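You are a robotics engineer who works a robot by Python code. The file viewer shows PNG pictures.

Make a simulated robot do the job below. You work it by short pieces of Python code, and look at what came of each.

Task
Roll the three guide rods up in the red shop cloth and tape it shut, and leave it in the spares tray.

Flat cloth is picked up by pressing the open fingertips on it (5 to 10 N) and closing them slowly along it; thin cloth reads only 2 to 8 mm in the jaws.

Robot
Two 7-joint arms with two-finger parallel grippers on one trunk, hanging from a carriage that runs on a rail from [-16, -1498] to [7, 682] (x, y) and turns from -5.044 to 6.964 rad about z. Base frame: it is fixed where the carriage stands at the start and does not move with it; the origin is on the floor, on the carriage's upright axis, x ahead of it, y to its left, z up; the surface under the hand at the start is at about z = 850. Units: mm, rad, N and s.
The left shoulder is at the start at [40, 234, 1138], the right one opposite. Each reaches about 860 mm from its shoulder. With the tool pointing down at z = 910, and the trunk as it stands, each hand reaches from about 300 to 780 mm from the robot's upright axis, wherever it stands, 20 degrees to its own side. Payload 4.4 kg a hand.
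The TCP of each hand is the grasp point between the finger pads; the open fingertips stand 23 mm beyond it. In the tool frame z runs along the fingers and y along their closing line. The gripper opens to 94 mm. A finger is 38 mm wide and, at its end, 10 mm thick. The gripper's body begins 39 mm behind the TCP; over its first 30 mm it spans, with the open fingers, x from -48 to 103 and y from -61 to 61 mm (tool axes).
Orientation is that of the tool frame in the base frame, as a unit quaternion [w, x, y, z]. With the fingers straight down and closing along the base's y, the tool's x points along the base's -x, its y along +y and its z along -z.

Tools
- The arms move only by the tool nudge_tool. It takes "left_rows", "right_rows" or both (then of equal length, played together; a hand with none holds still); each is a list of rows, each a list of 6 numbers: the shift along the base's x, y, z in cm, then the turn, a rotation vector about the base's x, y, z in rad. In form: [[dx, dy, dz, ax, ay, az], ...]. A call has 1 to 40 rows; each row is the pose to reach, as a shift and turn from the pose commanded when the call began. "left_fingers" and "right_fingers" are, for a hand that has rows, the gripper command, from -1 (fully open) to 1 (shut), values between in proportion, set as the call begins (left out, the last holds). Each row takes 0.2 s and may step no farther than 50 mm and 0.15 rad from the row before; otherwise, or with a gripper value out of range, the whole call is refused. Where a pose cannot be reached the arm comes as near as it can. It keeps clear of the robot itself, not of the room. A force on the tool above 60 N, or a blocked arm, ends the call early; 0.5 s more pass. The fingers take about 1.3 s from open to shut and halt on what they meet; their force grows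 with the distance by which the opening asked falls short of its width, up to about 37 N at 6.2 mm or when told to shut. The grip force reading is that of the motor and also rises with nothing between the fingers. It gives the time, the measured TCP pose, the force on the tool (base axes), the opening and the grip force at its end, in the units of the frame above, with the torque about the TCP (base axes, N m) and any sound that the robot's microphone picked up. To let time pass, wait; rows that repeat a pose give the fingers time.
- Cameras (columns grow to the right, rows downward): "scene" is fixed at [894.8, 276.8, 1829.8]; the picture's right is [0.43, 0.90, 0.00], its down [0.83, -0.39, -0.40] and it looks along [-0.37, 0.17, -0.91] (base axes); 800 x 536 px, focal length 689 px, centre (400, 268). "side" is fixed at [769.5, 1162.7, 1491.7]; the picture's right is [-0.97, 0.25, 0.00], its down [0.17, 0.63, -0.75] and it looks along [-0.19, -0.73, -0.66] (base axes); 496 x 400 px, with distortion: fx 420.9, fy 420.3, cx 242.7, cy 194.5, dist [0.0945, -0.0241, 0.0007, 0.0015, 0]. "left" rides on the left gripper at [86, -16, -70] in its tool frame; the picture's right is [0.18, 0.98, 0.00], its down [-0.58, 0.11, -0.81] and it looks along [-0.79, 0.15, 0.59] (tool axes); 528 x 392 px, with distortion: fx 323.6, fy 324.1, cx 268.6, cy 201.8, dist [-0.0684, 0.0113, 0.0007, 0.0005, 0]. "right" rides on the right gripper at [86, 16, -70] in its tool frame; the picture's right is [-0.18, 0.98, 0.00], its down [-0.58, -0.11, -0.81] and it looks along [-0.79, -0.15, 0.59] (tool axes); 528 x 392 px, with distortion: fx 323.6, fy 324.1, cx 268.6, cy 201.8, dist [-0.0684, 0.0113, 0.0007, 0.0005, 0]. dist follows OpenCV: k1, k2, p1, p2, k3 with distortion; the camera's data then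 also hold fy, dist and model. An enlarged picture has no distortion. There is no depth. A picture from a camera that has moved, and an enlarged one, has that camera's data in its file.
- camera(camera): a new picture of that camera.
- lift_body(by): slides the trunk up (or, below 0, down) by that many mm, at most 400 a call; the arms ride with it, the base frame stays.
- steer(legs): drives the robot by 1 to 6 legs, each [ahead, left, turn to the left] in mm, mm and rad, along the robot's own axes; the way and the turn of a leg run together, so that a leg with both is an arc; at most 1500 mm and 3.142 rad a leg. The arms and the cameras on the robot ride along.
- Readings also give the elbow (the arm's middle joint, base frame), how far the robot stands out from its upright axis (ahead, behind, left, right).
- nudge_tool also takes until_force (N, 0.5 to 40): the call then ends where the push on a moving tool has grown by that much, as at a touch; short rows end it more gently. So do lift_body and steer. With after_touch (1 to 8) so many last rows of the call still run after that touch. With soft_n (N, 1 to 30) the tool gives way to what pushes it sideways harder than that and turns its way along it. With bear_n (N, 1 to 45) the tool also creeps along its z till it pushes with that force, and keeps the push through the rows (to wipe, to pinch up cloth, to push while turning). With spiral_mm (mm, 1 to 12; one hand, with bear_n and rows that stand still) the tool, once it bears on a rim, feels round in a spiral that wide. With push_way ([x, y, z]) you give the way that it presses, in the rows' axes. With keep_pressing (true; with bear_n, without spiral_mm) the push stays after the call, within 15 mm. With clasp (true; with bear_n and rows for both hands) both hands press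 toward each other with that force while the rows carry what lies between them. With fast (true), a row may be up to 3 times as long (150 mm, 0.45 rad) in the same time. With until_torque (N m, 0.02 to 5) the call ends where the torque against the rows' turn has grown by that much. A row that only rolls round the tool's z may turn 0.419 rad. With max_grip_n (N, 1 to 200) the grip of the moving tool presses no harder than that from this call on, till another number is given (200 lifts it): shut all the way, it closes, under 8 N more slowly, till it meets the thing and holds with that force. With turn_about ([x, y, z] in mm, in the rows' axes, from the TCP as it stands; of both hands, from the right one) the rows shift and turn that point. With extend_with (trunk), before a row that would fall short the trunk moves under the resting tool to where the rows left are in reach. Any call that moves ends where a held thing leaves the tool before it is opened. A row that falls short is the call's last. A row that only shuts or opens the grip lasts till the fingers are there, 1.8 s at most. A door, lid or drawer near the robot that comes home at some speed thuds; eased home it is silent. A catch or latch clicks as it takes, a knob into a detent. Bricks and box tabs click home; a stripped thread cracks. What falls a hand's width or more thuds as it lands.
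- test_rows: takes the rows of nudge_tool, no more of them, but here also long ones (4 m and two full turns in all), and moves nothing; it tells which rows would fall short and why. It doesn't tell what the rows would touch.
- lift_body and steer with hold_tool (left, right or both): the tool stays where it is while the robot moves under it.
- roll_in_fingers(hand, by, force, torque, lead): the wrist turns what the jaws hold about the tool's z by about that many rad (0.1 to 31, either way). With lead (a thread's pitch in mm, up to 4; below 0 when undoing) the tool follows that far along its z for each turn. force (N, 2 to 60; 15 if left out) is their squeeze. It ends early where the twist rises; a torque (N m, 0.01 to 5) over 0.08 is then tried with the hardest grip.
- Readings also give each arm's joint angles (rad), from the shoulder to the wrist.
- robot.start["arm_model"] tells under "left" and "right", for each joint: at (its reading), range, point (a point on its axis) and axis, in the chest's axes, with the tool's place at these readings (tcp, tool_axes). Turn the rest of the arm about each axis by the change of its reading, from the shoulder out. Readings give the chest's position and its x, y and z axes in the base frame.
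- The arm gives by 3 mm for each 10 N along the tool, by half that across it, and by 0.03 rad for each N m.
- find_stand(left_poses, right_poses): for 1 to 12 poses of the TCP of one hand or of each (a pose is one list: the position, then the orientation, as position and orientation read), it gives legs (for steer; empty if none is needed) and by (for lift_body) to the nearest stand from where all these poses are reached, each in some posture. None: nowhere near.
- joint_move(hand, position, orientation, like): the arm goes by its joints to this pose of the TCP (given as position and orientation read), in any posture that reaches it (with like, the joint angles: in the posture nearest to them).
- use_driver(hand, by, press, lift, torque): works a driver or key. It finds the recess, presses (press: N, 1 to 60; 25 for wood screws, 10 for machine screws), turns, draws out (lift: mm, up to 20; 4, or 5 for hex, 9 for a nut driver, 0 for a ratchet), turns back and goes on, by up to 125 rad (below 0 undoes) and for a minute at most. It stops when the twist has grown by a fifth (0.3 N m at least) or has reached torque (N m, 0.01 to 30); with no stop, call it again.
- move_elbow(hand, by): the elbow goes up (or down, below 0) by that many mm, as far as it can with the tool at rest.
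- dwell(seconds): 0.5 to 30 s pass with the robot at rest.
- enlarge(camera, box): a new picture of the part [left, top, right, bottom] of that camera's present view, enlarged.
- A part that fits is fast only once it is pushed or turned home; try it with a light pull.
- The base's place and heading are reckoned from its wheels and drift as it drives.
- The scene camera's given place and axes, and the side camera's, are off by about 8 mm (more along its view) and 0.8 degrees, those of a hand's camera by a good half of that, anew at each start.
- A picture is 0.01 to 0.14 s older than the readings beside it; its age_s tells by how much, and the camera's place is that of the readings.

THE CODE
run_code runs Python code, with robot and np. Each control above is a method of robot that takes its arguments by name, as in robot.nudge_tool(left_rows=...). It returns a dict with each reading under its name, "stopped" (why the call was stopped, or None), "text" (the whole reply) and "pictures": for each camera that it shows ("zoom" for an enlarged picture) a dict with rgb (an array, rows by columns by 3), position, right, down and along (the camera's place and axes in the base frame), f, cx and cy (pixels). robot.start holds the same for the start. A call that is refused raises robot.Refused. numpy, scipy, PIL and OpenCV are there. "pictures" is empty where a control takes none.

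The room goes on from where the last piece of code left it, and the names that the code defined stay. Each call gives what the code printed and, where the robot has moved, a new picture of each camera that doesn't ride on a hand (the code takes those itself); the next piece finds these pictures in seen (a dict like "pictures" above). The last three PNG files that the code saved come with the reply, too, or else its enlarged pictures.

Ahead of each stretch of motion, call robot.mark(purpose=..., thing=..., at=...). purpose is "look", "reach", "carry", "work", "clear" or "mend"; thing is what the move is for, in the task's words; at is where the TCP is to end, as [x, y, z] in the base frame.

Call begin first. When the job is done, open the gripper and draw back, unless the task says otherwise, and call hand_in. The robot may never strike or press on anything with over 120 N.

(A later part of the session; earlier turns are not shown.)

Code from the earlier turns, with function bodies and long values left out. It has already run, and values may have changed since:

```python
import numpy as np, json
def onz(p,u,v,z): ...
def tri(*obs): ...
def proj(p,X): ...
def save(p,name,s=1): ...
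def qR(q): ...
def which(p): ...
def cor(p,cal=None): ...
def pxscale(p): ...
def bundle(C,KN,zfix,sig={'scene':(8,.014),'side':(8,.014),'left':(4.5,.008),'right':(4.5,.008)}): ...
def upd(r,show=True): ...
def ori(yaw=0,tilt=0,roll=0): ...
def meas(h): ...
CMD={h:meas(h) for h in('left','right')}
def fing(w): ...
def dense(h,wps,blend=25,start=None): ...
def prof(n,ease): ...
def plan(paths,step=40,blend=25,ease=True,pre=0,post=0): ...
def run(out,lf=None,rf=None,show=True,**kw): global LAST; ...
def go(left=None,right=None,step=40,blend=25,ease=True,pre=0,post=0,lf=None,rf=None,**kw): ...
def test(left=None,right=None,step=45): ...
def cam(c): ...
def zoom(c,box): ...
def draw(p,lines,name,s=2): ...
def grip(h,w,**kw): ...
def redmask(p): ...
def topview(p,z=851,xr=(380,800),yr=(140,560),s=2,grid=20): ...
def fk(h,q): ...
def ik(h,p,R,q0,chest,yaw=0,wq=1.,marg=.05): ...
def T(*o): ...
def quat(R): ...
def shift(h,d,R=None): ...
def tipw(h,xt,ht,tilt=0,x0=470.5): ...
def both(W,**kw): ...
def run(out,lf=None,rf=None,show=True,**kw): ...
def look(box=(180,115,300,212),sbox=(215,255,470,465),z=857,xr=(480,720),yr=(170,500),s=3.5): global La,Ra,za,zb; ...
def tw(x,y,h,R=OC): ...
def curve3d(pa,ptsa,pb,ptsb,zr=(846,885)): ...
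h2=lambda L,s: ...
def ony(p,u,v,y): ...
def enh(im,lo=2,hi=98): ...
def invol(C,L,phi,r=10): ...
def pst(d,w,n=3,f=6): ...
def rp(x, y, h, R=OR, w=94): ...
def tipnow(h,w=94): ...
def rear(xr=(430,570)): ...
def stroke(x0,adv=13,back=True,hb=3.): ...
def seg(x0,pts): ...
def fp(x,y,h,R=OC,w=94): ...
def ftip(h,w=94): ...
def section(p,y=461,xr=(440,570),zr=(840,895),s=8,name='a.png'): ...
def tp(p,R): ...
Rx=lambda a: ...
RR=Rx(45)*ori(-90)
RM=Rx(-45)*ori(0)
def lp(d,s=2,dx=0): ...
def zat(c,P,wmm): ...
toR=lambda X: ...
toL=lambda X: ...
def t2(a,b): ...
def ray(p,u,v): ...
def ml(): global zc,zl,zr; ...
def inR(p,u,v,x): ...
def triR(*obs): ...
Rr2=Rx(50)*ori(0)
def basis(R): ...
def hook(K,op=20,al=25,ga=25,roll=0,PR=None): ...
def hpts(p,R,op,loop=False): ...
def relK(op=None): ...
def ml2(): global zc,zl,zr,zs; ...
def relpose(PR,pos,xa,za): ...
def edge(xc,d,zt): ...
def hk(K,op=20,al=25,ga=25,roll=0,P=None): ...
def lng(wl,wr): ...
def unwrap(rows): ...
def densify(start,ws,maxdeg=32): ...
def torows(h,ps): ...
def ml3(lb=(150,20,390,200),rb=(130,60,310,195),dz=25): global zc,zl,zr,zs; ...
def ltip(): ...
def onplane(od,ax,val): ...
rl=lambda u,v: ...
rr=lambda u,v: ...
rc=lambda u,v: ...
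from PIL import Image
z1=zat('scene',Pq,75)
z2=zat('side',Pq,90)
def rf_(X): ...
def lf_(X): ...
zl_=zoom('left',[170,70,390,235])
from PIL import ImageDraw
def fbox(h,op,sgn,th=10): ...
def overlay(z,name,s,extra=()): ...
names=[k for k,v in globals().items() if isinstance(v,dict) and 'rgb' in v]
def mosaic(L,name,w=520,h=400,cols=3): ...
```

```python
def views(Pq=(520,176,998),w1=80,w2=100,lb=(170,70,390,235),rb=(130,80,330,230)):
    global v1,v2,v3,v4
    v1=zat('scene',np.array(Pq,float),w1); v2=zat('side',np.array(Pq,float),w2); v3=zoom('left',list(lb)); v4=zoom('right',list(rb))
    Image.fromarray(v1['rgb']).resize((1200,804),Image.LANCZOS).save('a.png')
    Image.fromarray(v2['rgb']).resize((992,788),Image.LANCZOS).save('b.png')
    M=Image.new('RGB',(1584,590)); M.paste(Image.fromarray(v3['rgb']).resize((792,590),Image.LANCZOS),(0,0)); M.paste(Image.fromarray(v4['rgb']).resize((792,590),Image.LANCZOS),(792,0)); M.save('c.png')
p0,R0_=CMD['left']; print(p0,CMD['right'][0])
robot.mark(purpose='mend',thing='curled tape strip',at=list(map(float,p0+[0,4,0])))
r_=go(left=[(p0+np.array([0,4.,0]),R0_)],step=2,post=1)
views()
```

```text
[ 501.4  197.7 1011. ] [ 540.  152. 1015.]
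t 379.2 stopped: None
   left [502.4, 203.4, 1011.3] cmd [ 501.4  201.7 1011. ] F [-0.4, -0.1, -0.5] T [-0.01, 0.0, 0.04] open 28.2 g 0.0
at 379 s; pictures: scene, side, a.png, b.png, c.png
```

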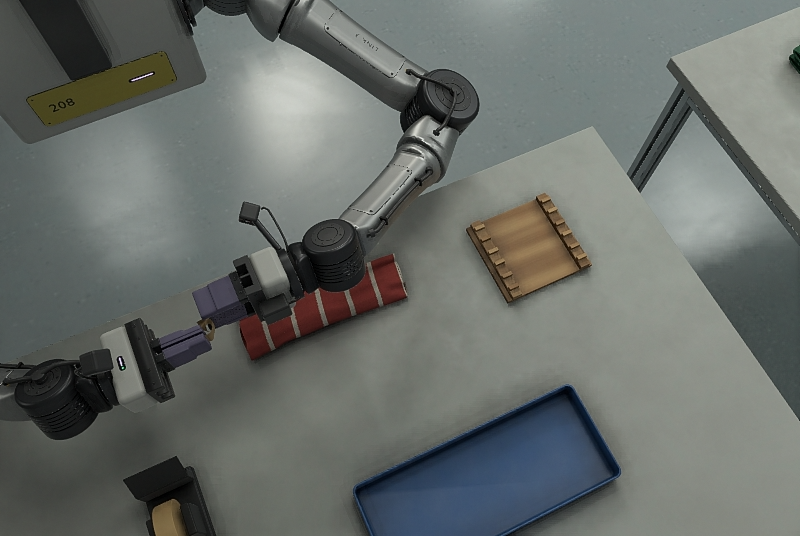

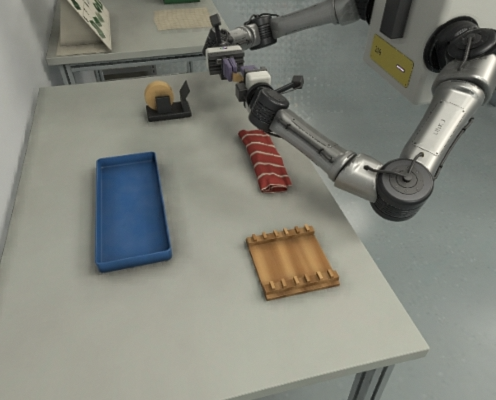

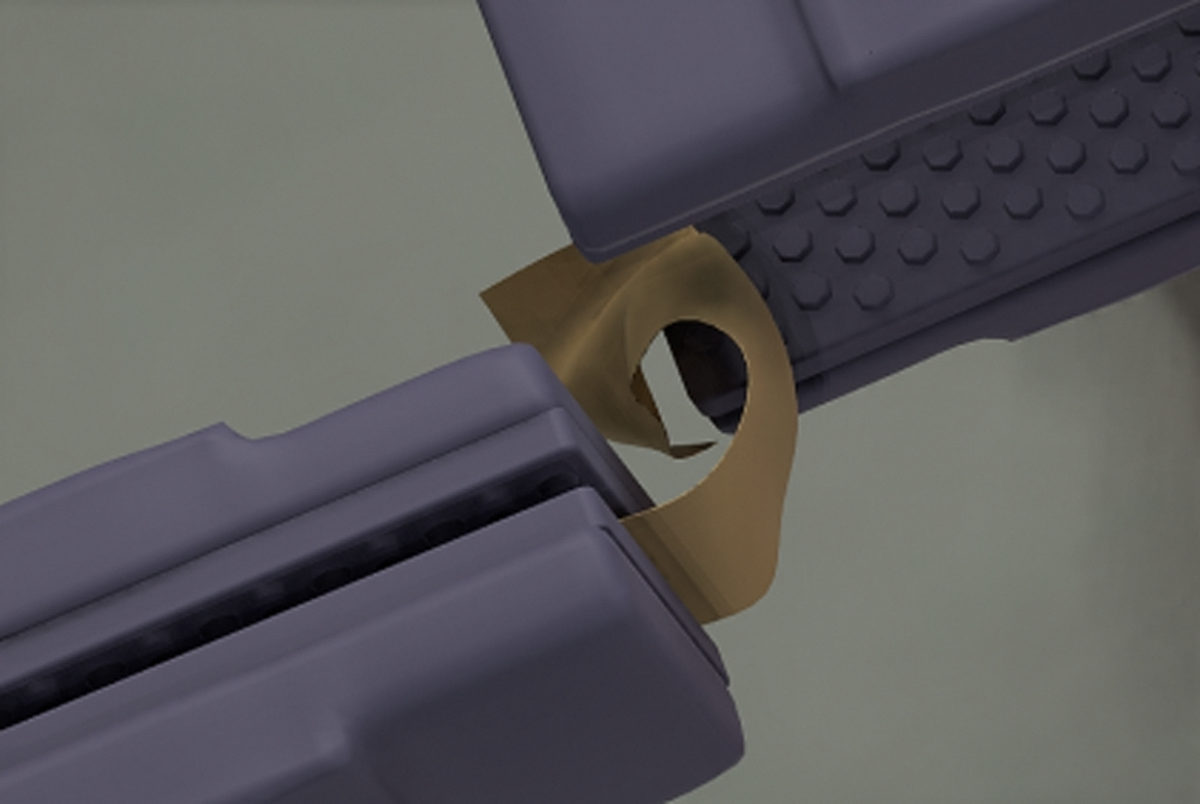

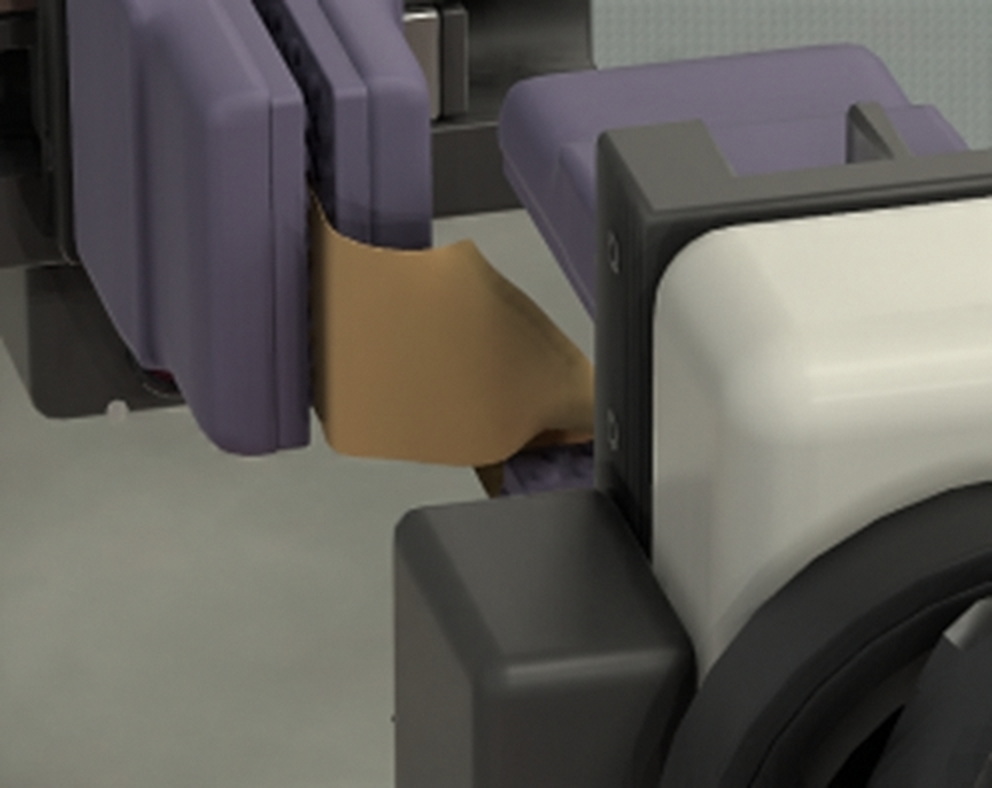

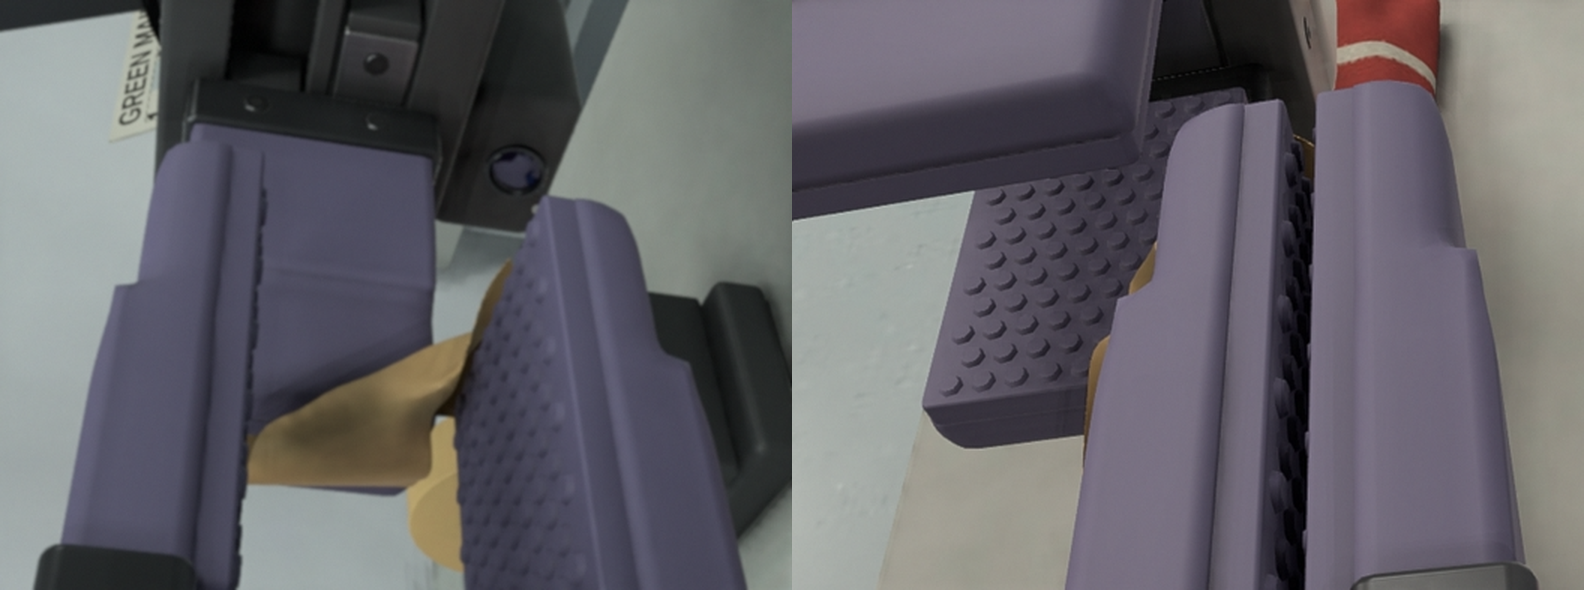

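```python
p0,R0_=CMD['left']
tgt=p0+np.array([4,15.,0])
robot.mark(purpose='mend',thing='curled tape strip',at=list(map(float,tgt)))
r_=go(left=[(tgt,R0_)],step=3,post=1)
views((522,188,1000))
```

```text
t 380.9 stopped: None
   left [506.8, 218.3, 1010.4] cmd [ 505.4  216.7 1011. ] F [-0.5, -0.1, -0.1] T [0.0, -0.01, -0.01] open 28.2 g 0.1
at 381 s; pictures: scene, side, a.png, b.png, c.png
```

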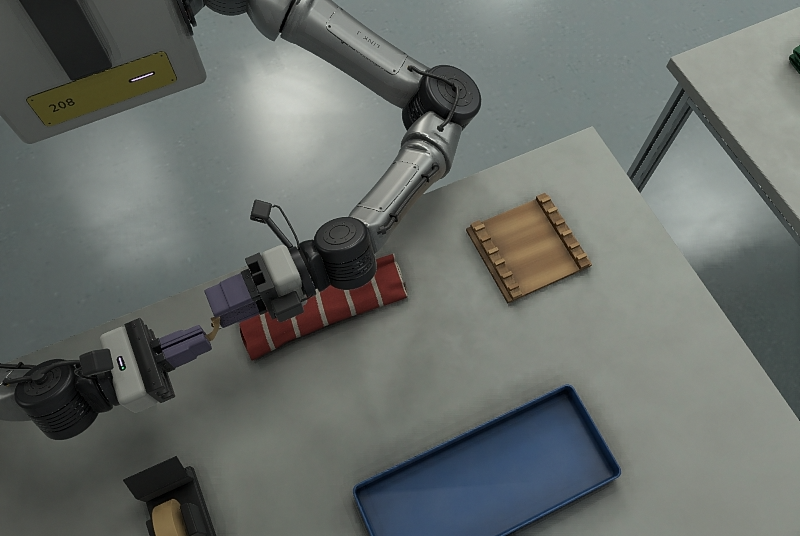

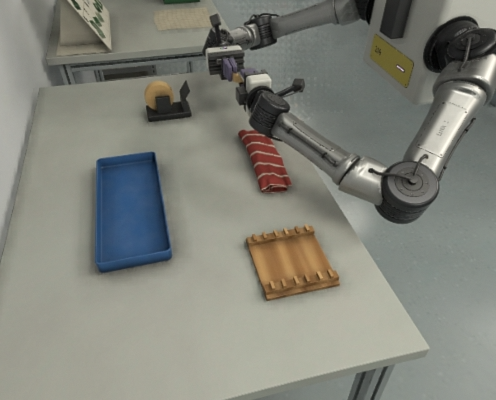

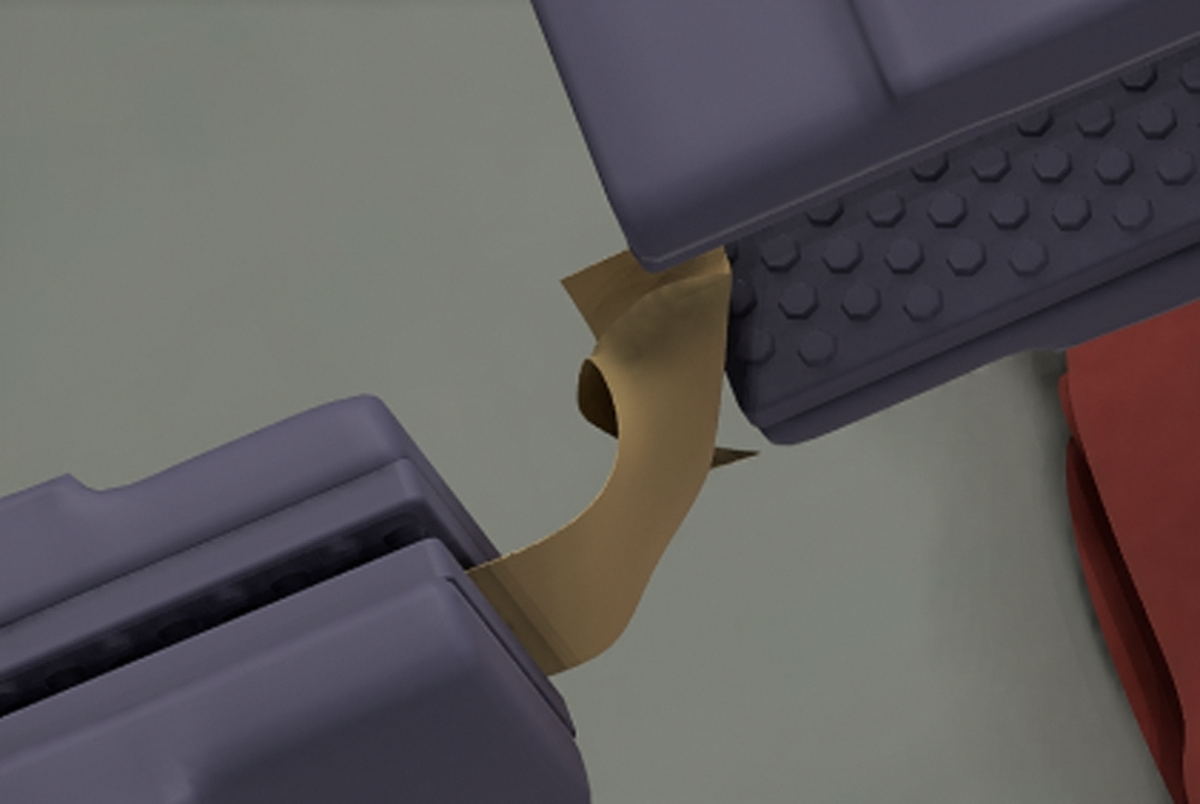

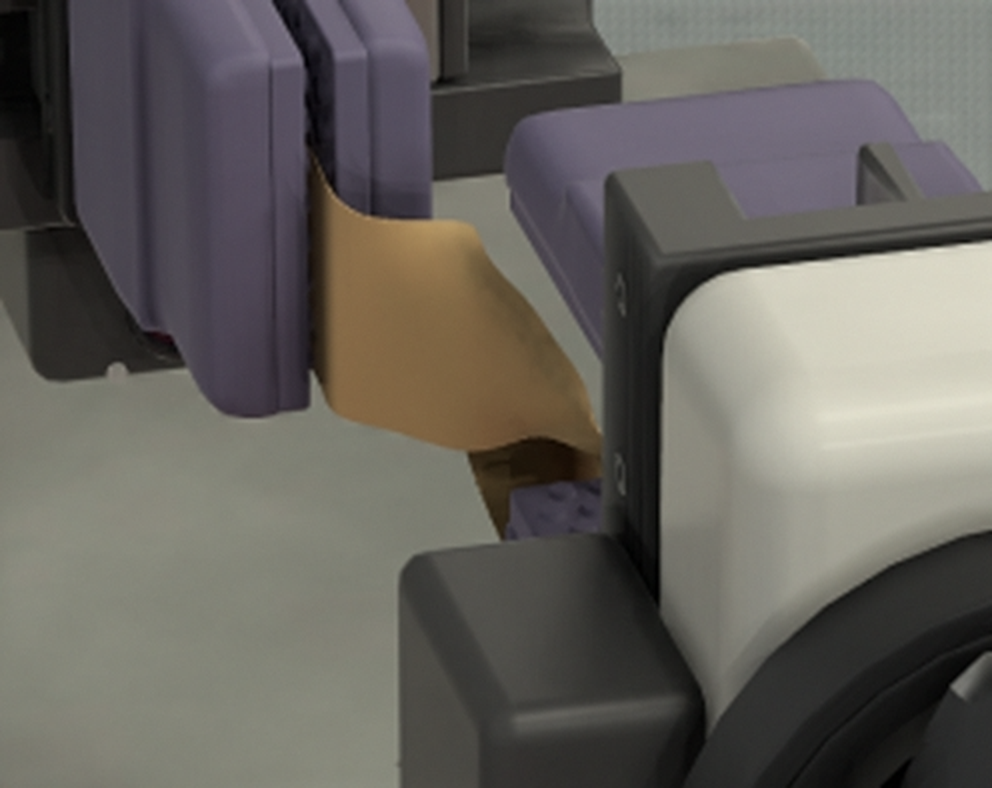

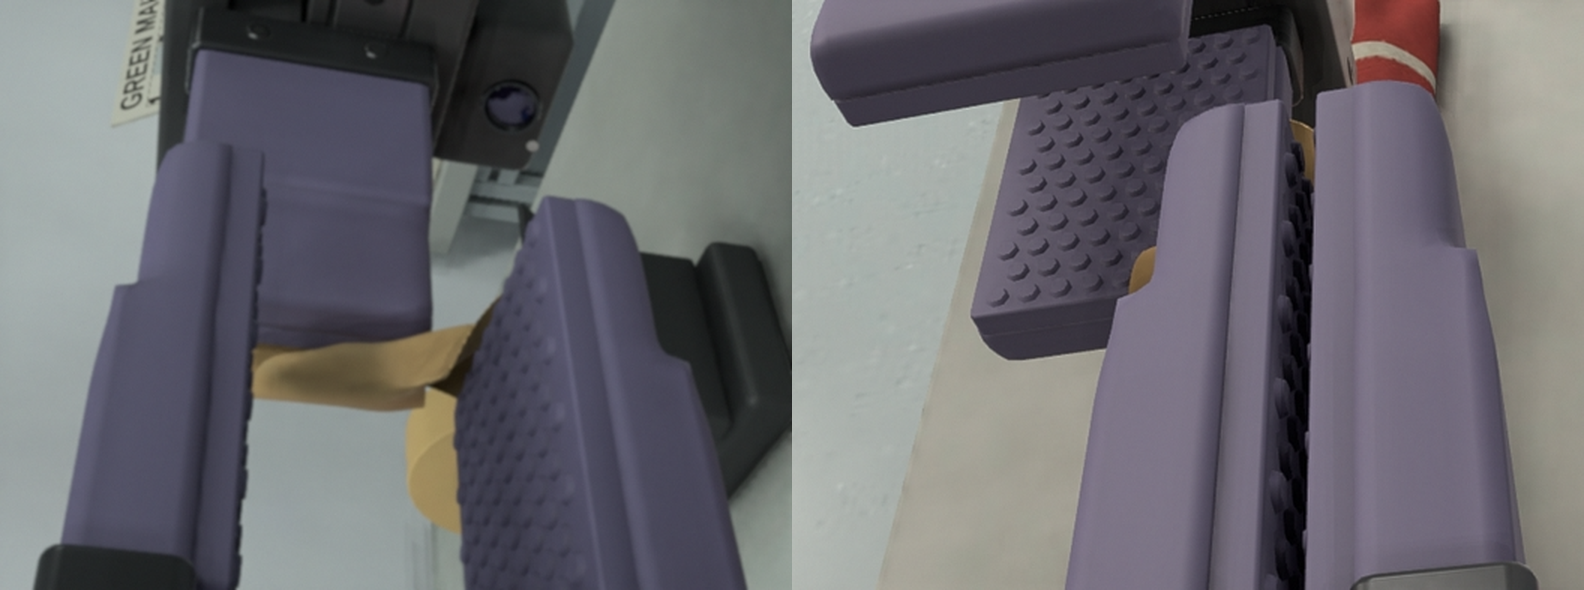

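```python
def epi(za,pa,sa,zb,sb,name,d0=None):
    im=Image.fromarray(zb['rgb']).resize((int(zb['rgb'].shape[1]*sb),int(zb['rgb'].shape[0]*sb)),Image.LANCZOS); d=ImageDraw.Draw(im)
    ca,cb=cor(za),cor(zb)
    for i,(u,v) in enumerate(pa):
        o,dv=ray(ca,u/sa,v/sa)
        pts=[]
        for zz in np.arange(965,1030,5.):
            X=o+dv*(zz-o[2])/dv[2]; q=np.array(proj(cb,X))[:2]*sb; pts.append(tuple(q))
            d.ellipse([q[0]-2,q[1]-2,q[0]+2,q[1]+2],fill=(0,255,0))
            if zz%10==0: d.text((q[0]+3,q[1]),'%d'%zz,fill=(255,255,0))
        d.line(pts,fill=(0,255,0)); d.text(pts[0],str(i),fill=(255,0,0))
    im.save(name)
epi(v1,[(758,453),(615,435),(578,395),(590,360),(560,280)],1.5,v2,2.0,'a.png')
epi(v1,[(758,453),(615,435),(578,395),(590,360),(560,280)],1.5,v3,2.0,'b.png')
```

```text
at 381 s; pictures: a.png, b.png
```

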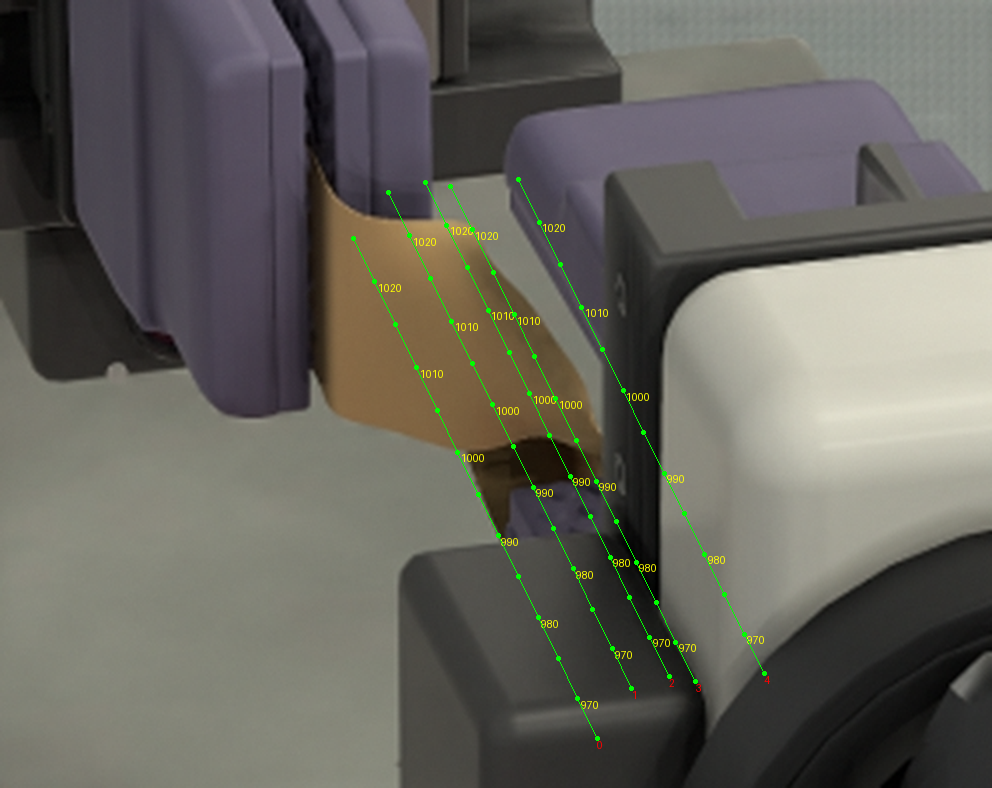

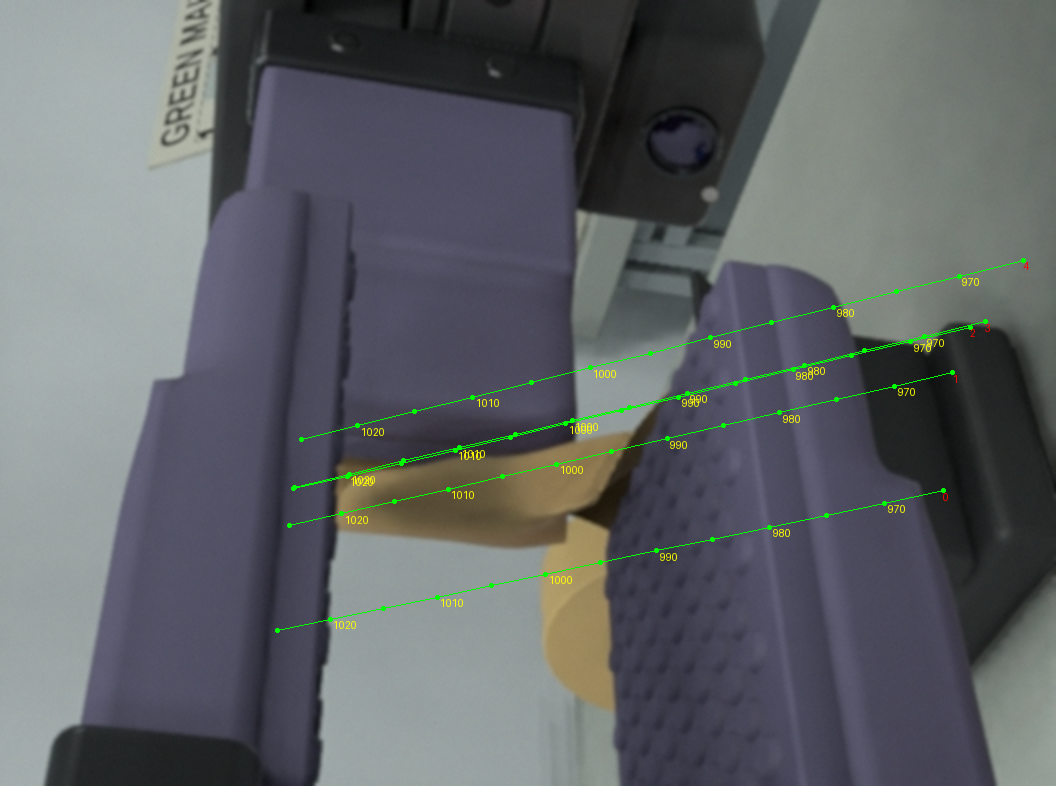

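```python
from scipy.spatial.transform import Rotation as Rot
def both_about(C,rv,shift,n=8,start=None):
    C=np.array(C,float); out={'left':[],'right':[]}
    for i in range(1,n+1):
        Q=Rot.from_rotvec(np.array(rv,float)*i/n)
        for h in out:
            p,R=(start or CMD)[h]
            out[h].append((C+Q.apply(p-C)+np.array(shift,float)*i/n,Q*R))
    return out
pp=both_about((528,190,1005),(0,-np.radians(65),0),(0,0,45))
print(pp['left'][-1][0],pp['right'][-1][0])
print(np.round(Rr2.as_matrix(),2),np.round(RR.as_matrix(),2),np.round(RM.as_matrix(),2))
t=test(left=pp['left'],right=pp['right'])
print(t if t is not None else '')
o=plan(pp,step=12,blend=0)
print({k:(len(v) if hasattr(v,'__len__') else v) for k,v in o.items()} if isinstance(o,dict) else type(o))
```

```text
[ 513.01098056  216.7        1032.05315358] [ 524.00834127  152.         1065.10187606]
[[ 0.    1.    0.  ]
 [ 0.64  0.    0.77]
 [ 0.77  0.   -0.64]] [[ 1.    0.    0.  ]
 [ 0.   -0.71  0.71]
 [ 0.   -0.71 -0.71]] [[ 0.    1.    0.  ]
 [ 0.71  0.   -0.71]
 [-0.71  0.   -0.71]]
every row is in reach

{'left': 33, 'right': 33}
at 381 s; pictures: scene, side
```

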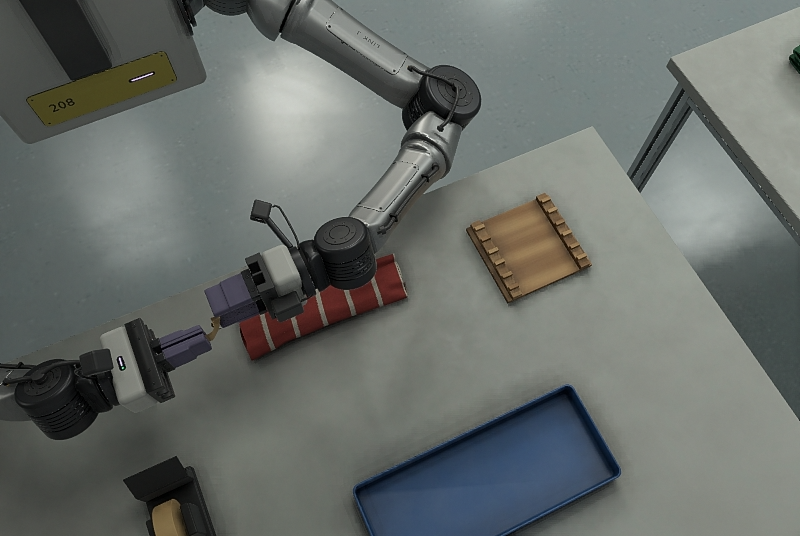

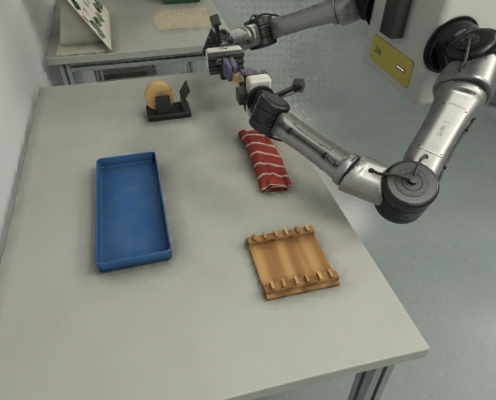

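```python
robot.mark(purpose='mend',thing='curled tape strip',at=list(map(float,pp['left'][-1][0])))
S_before={h:CMD[h] for h in CMD}
r_=go(left=pp['left'],right=pp['right'],step=15,blend=0,post=2)
views((526,190,1048))
```

```text
t 386.8 stopped: None
   left [513.0, 216.7, 1032.5] cmd [ 513.   216.7 1032.1] F [0.6, 0.3, 0.3] T [0.03, -0.01, 0.01] open 28.2 g 0.0
   right [523.4, 153.5, 1066.4] cmd [ 524.   152.  1065.1] F [-0.4, 0.9, -0.2] T [0.01, 0.06, 0.0] open 1.4 g 37.1
at 387 s; pictures: scene, side, a.png, b.png, c.png
```

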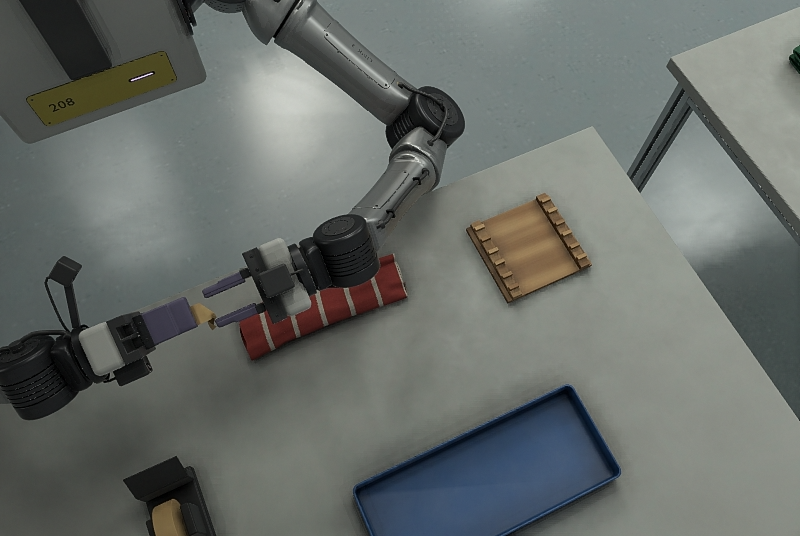

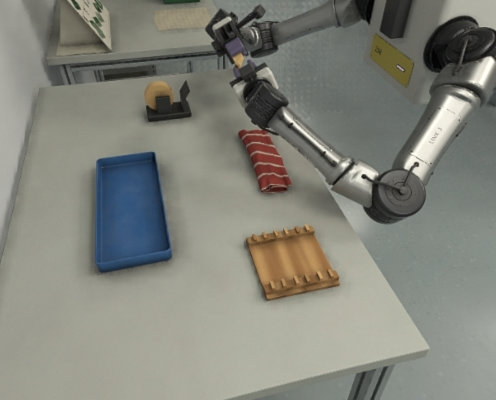

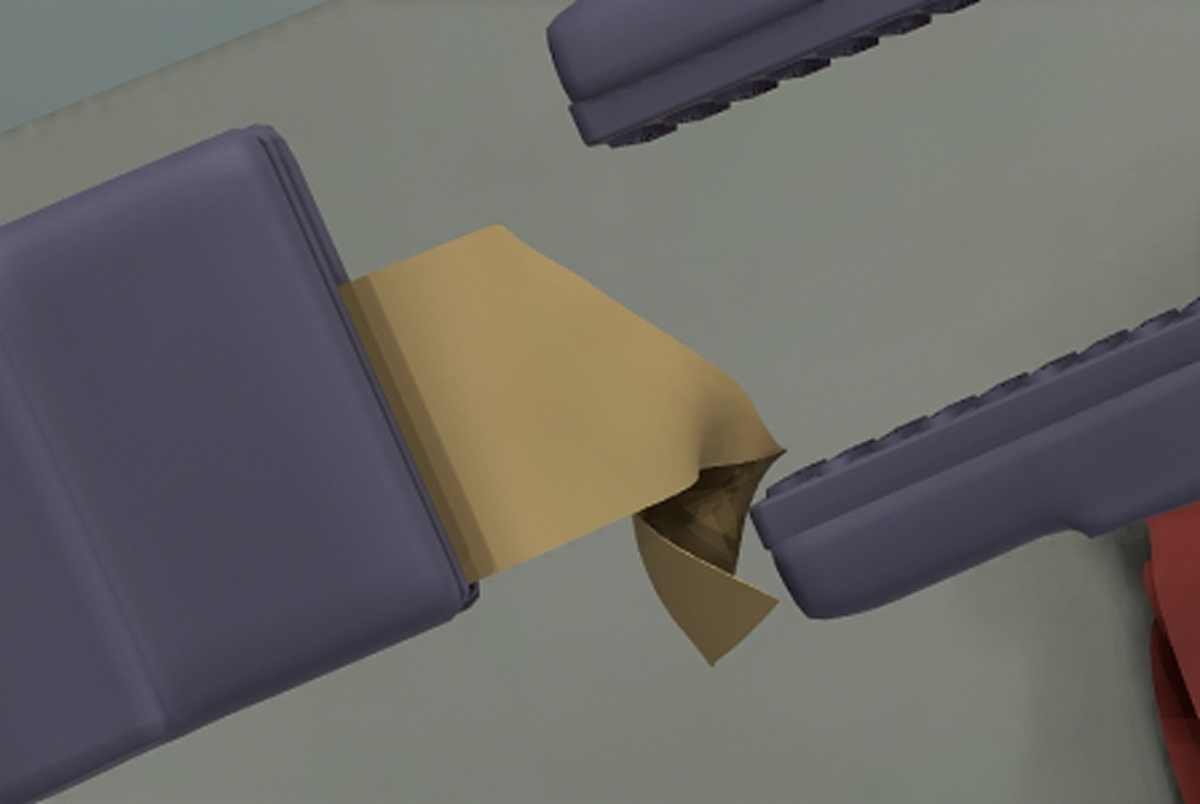

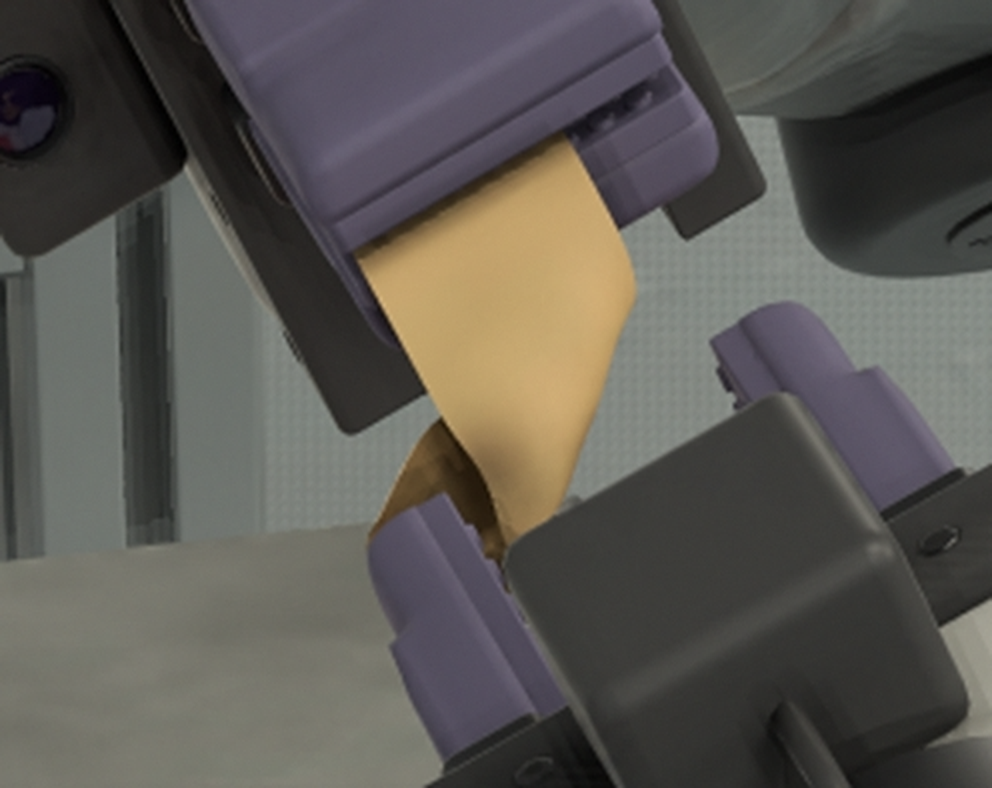

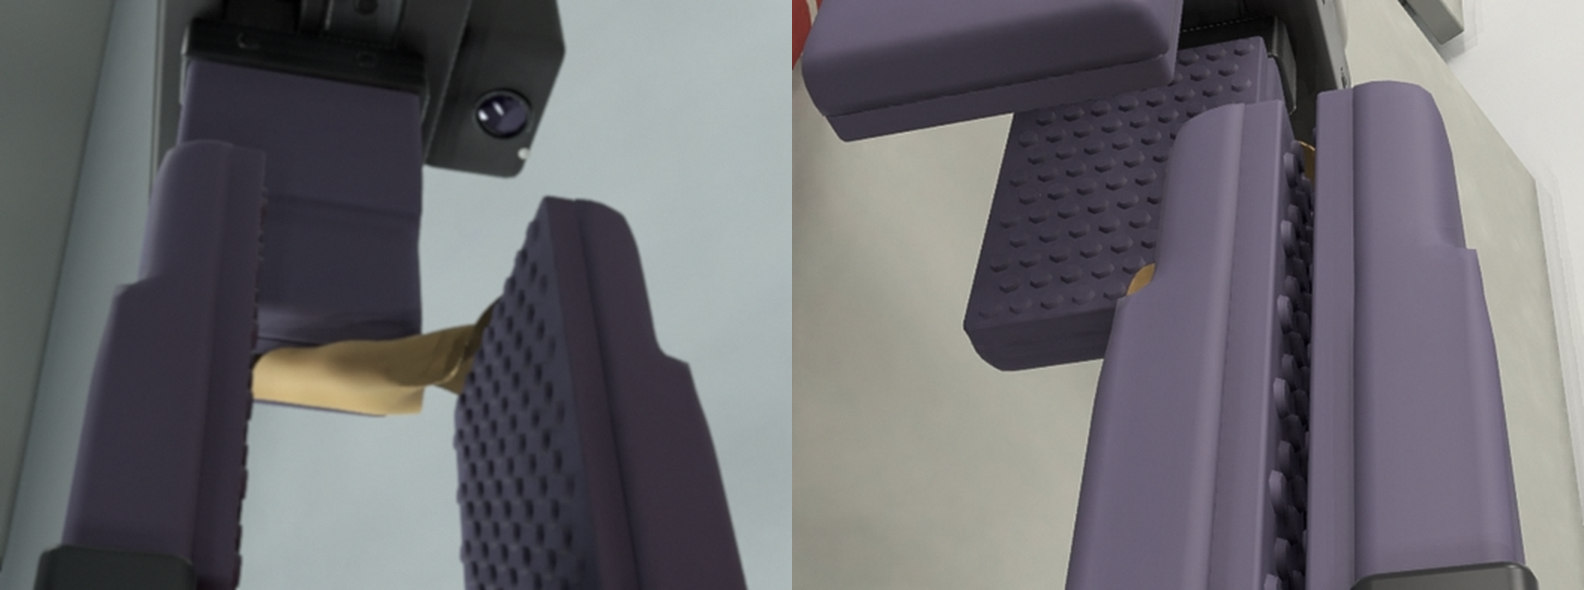

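```python
vprev=zat('scene',np.array((522,188,1000.)),80)
pL0=np.array([506.8,218.3,1010.4]); RL0=S_before['left'][1]
pL1,RL1=meas('left')
def triL(a,b):
    A=np.zeros((3,3)); bb=np.zeros(3); rs=[]
    for (z,(u,v),p,R) in ((vprev,a,pL0,RL0),(v1,b,pL1,RL1)):
        o,d=ray(cor(z),u/1.5,v/1.5); o=R.inv().apply(o-p); d=R.inv().apply(d); M=np.eye(3)-np.outer(d,d); A+=M; bb+=M@o; rs.append((o,d))
    X=np.linalg.solve(A,bb); return np.round(X,1),[round(float(np.linalg.norm(np.cross(X-o,d))),1) for o,d in rs]
print('pad corner',triL((752,420),(752,510)))
print('corner2',triL((758,453),(778,601)))
print('corner1',triL((560,280),(714,665)))
print('L5',triL((722,250),(783,452)))
print('apex',triL((590,358),(497,226)),triL((615,440),(497,226)))
print('rootU',triL((470,572),(342,288)),'rootL',triL((548,676),(470,580)))
z5=zat('scene',np.array((535,190,1040.)),45); Image.fromarray(z5['rgb']).resize((1400,938),Image.LANCZOS).save('a.png')
z6=zoom('left',[250,130,340,200]); Image.fromarray(z6['rgb']).resize((1056,786),Image.LANCZOS).save('b.png')
```

```text
pad corner (array([-18. ,  16.2,  20.8]), [0.7, 0.7])
corner2 (array([-17.5,  23.3,  21.9]), [0.8, 0.8])
corner1 (array([ 3.5, 26.2, 30.7]), [1.3, 1.3])
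L5 (array([-5.5, 13.2, 18.1]), [0.7, 0.7])
apex (array([-20.5, -10.9,  28.2]), [0.2, 0.2]) (array([-27.2, -10.7,  28.1]), [0.3, 0.3])
rootU (array([-32.3, -10.9,  40.2]), [1.0, 1.0]) rootL (array([-32.1,  12.6,  40.4]), [1.1, 1.1])
at 387 s; pictures: a.png, b.png
```

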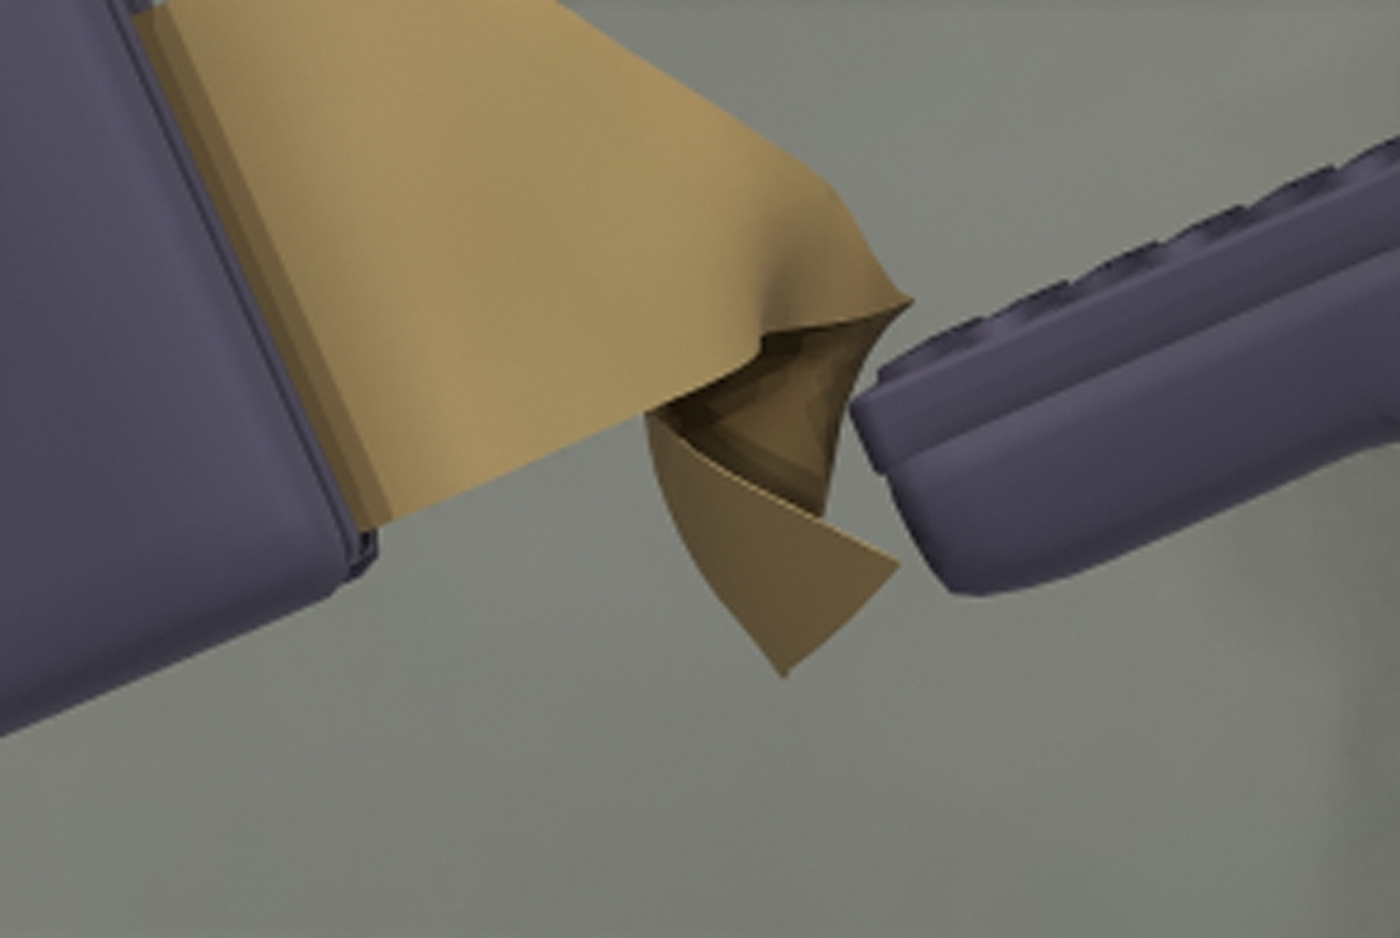

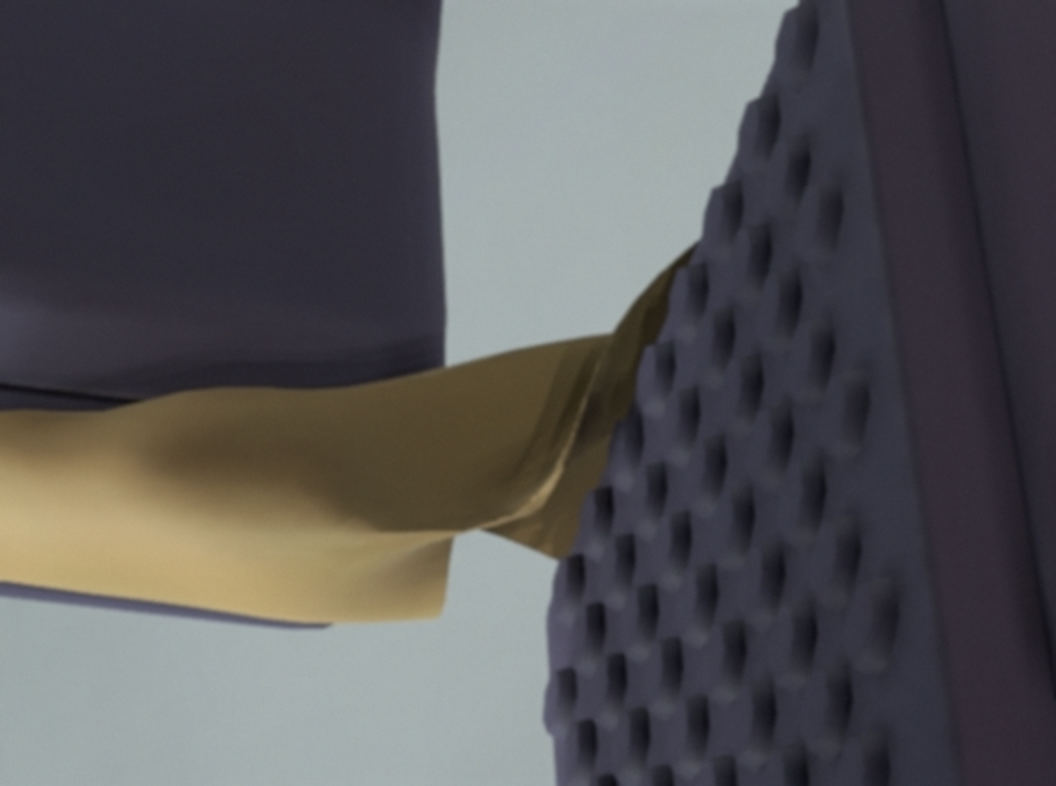

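```python
def lmove(d,step=2,rot=None,about=None,post=1,**kw):
    p0,R0_=CMD['left']; R1=R0_
    if rot is not None:
        Q=Rot.from_rotvec(R0_.apply(np.radians(rot))); A=p0+R0_.apply(np.array(about,float)); p0=A+Q.apply(p0-A); R1=Q*R0_
    tgt=p0+R0_.apply(np.array(d,float))
    robot.mark(purpose='mend',thing='curled tape strip',at=list(map(float,tgt)))
    return go(left=[(tgt,R1)],step=step,post=post,**kw)
r_=lmove(np.array([0.77,0,-0.64])*8,step=1.5,post=3)
print(LAST['left_mean force'],LAST['right_mean force'],LAST['left_joint angles'])
views((526,192,1045))
```

```text
t 388.9 stopped: None
   left [511.6, 223.0, 1026.7] cmd [ 510.4  221.8 1026.5] F [0.4, 0.4, -0.1] T [0.02, -0.03, 0.0] open 28.2 g 0.1
[-0.03, 0.27, 0.15] [0.07, -0.27, -0.2] [0.897, 0.641, -0.791, 1.85, 2.197, -0.777, -0.504]
at 389 s; pictures: scene, side, a.png, b.png, c.png
```

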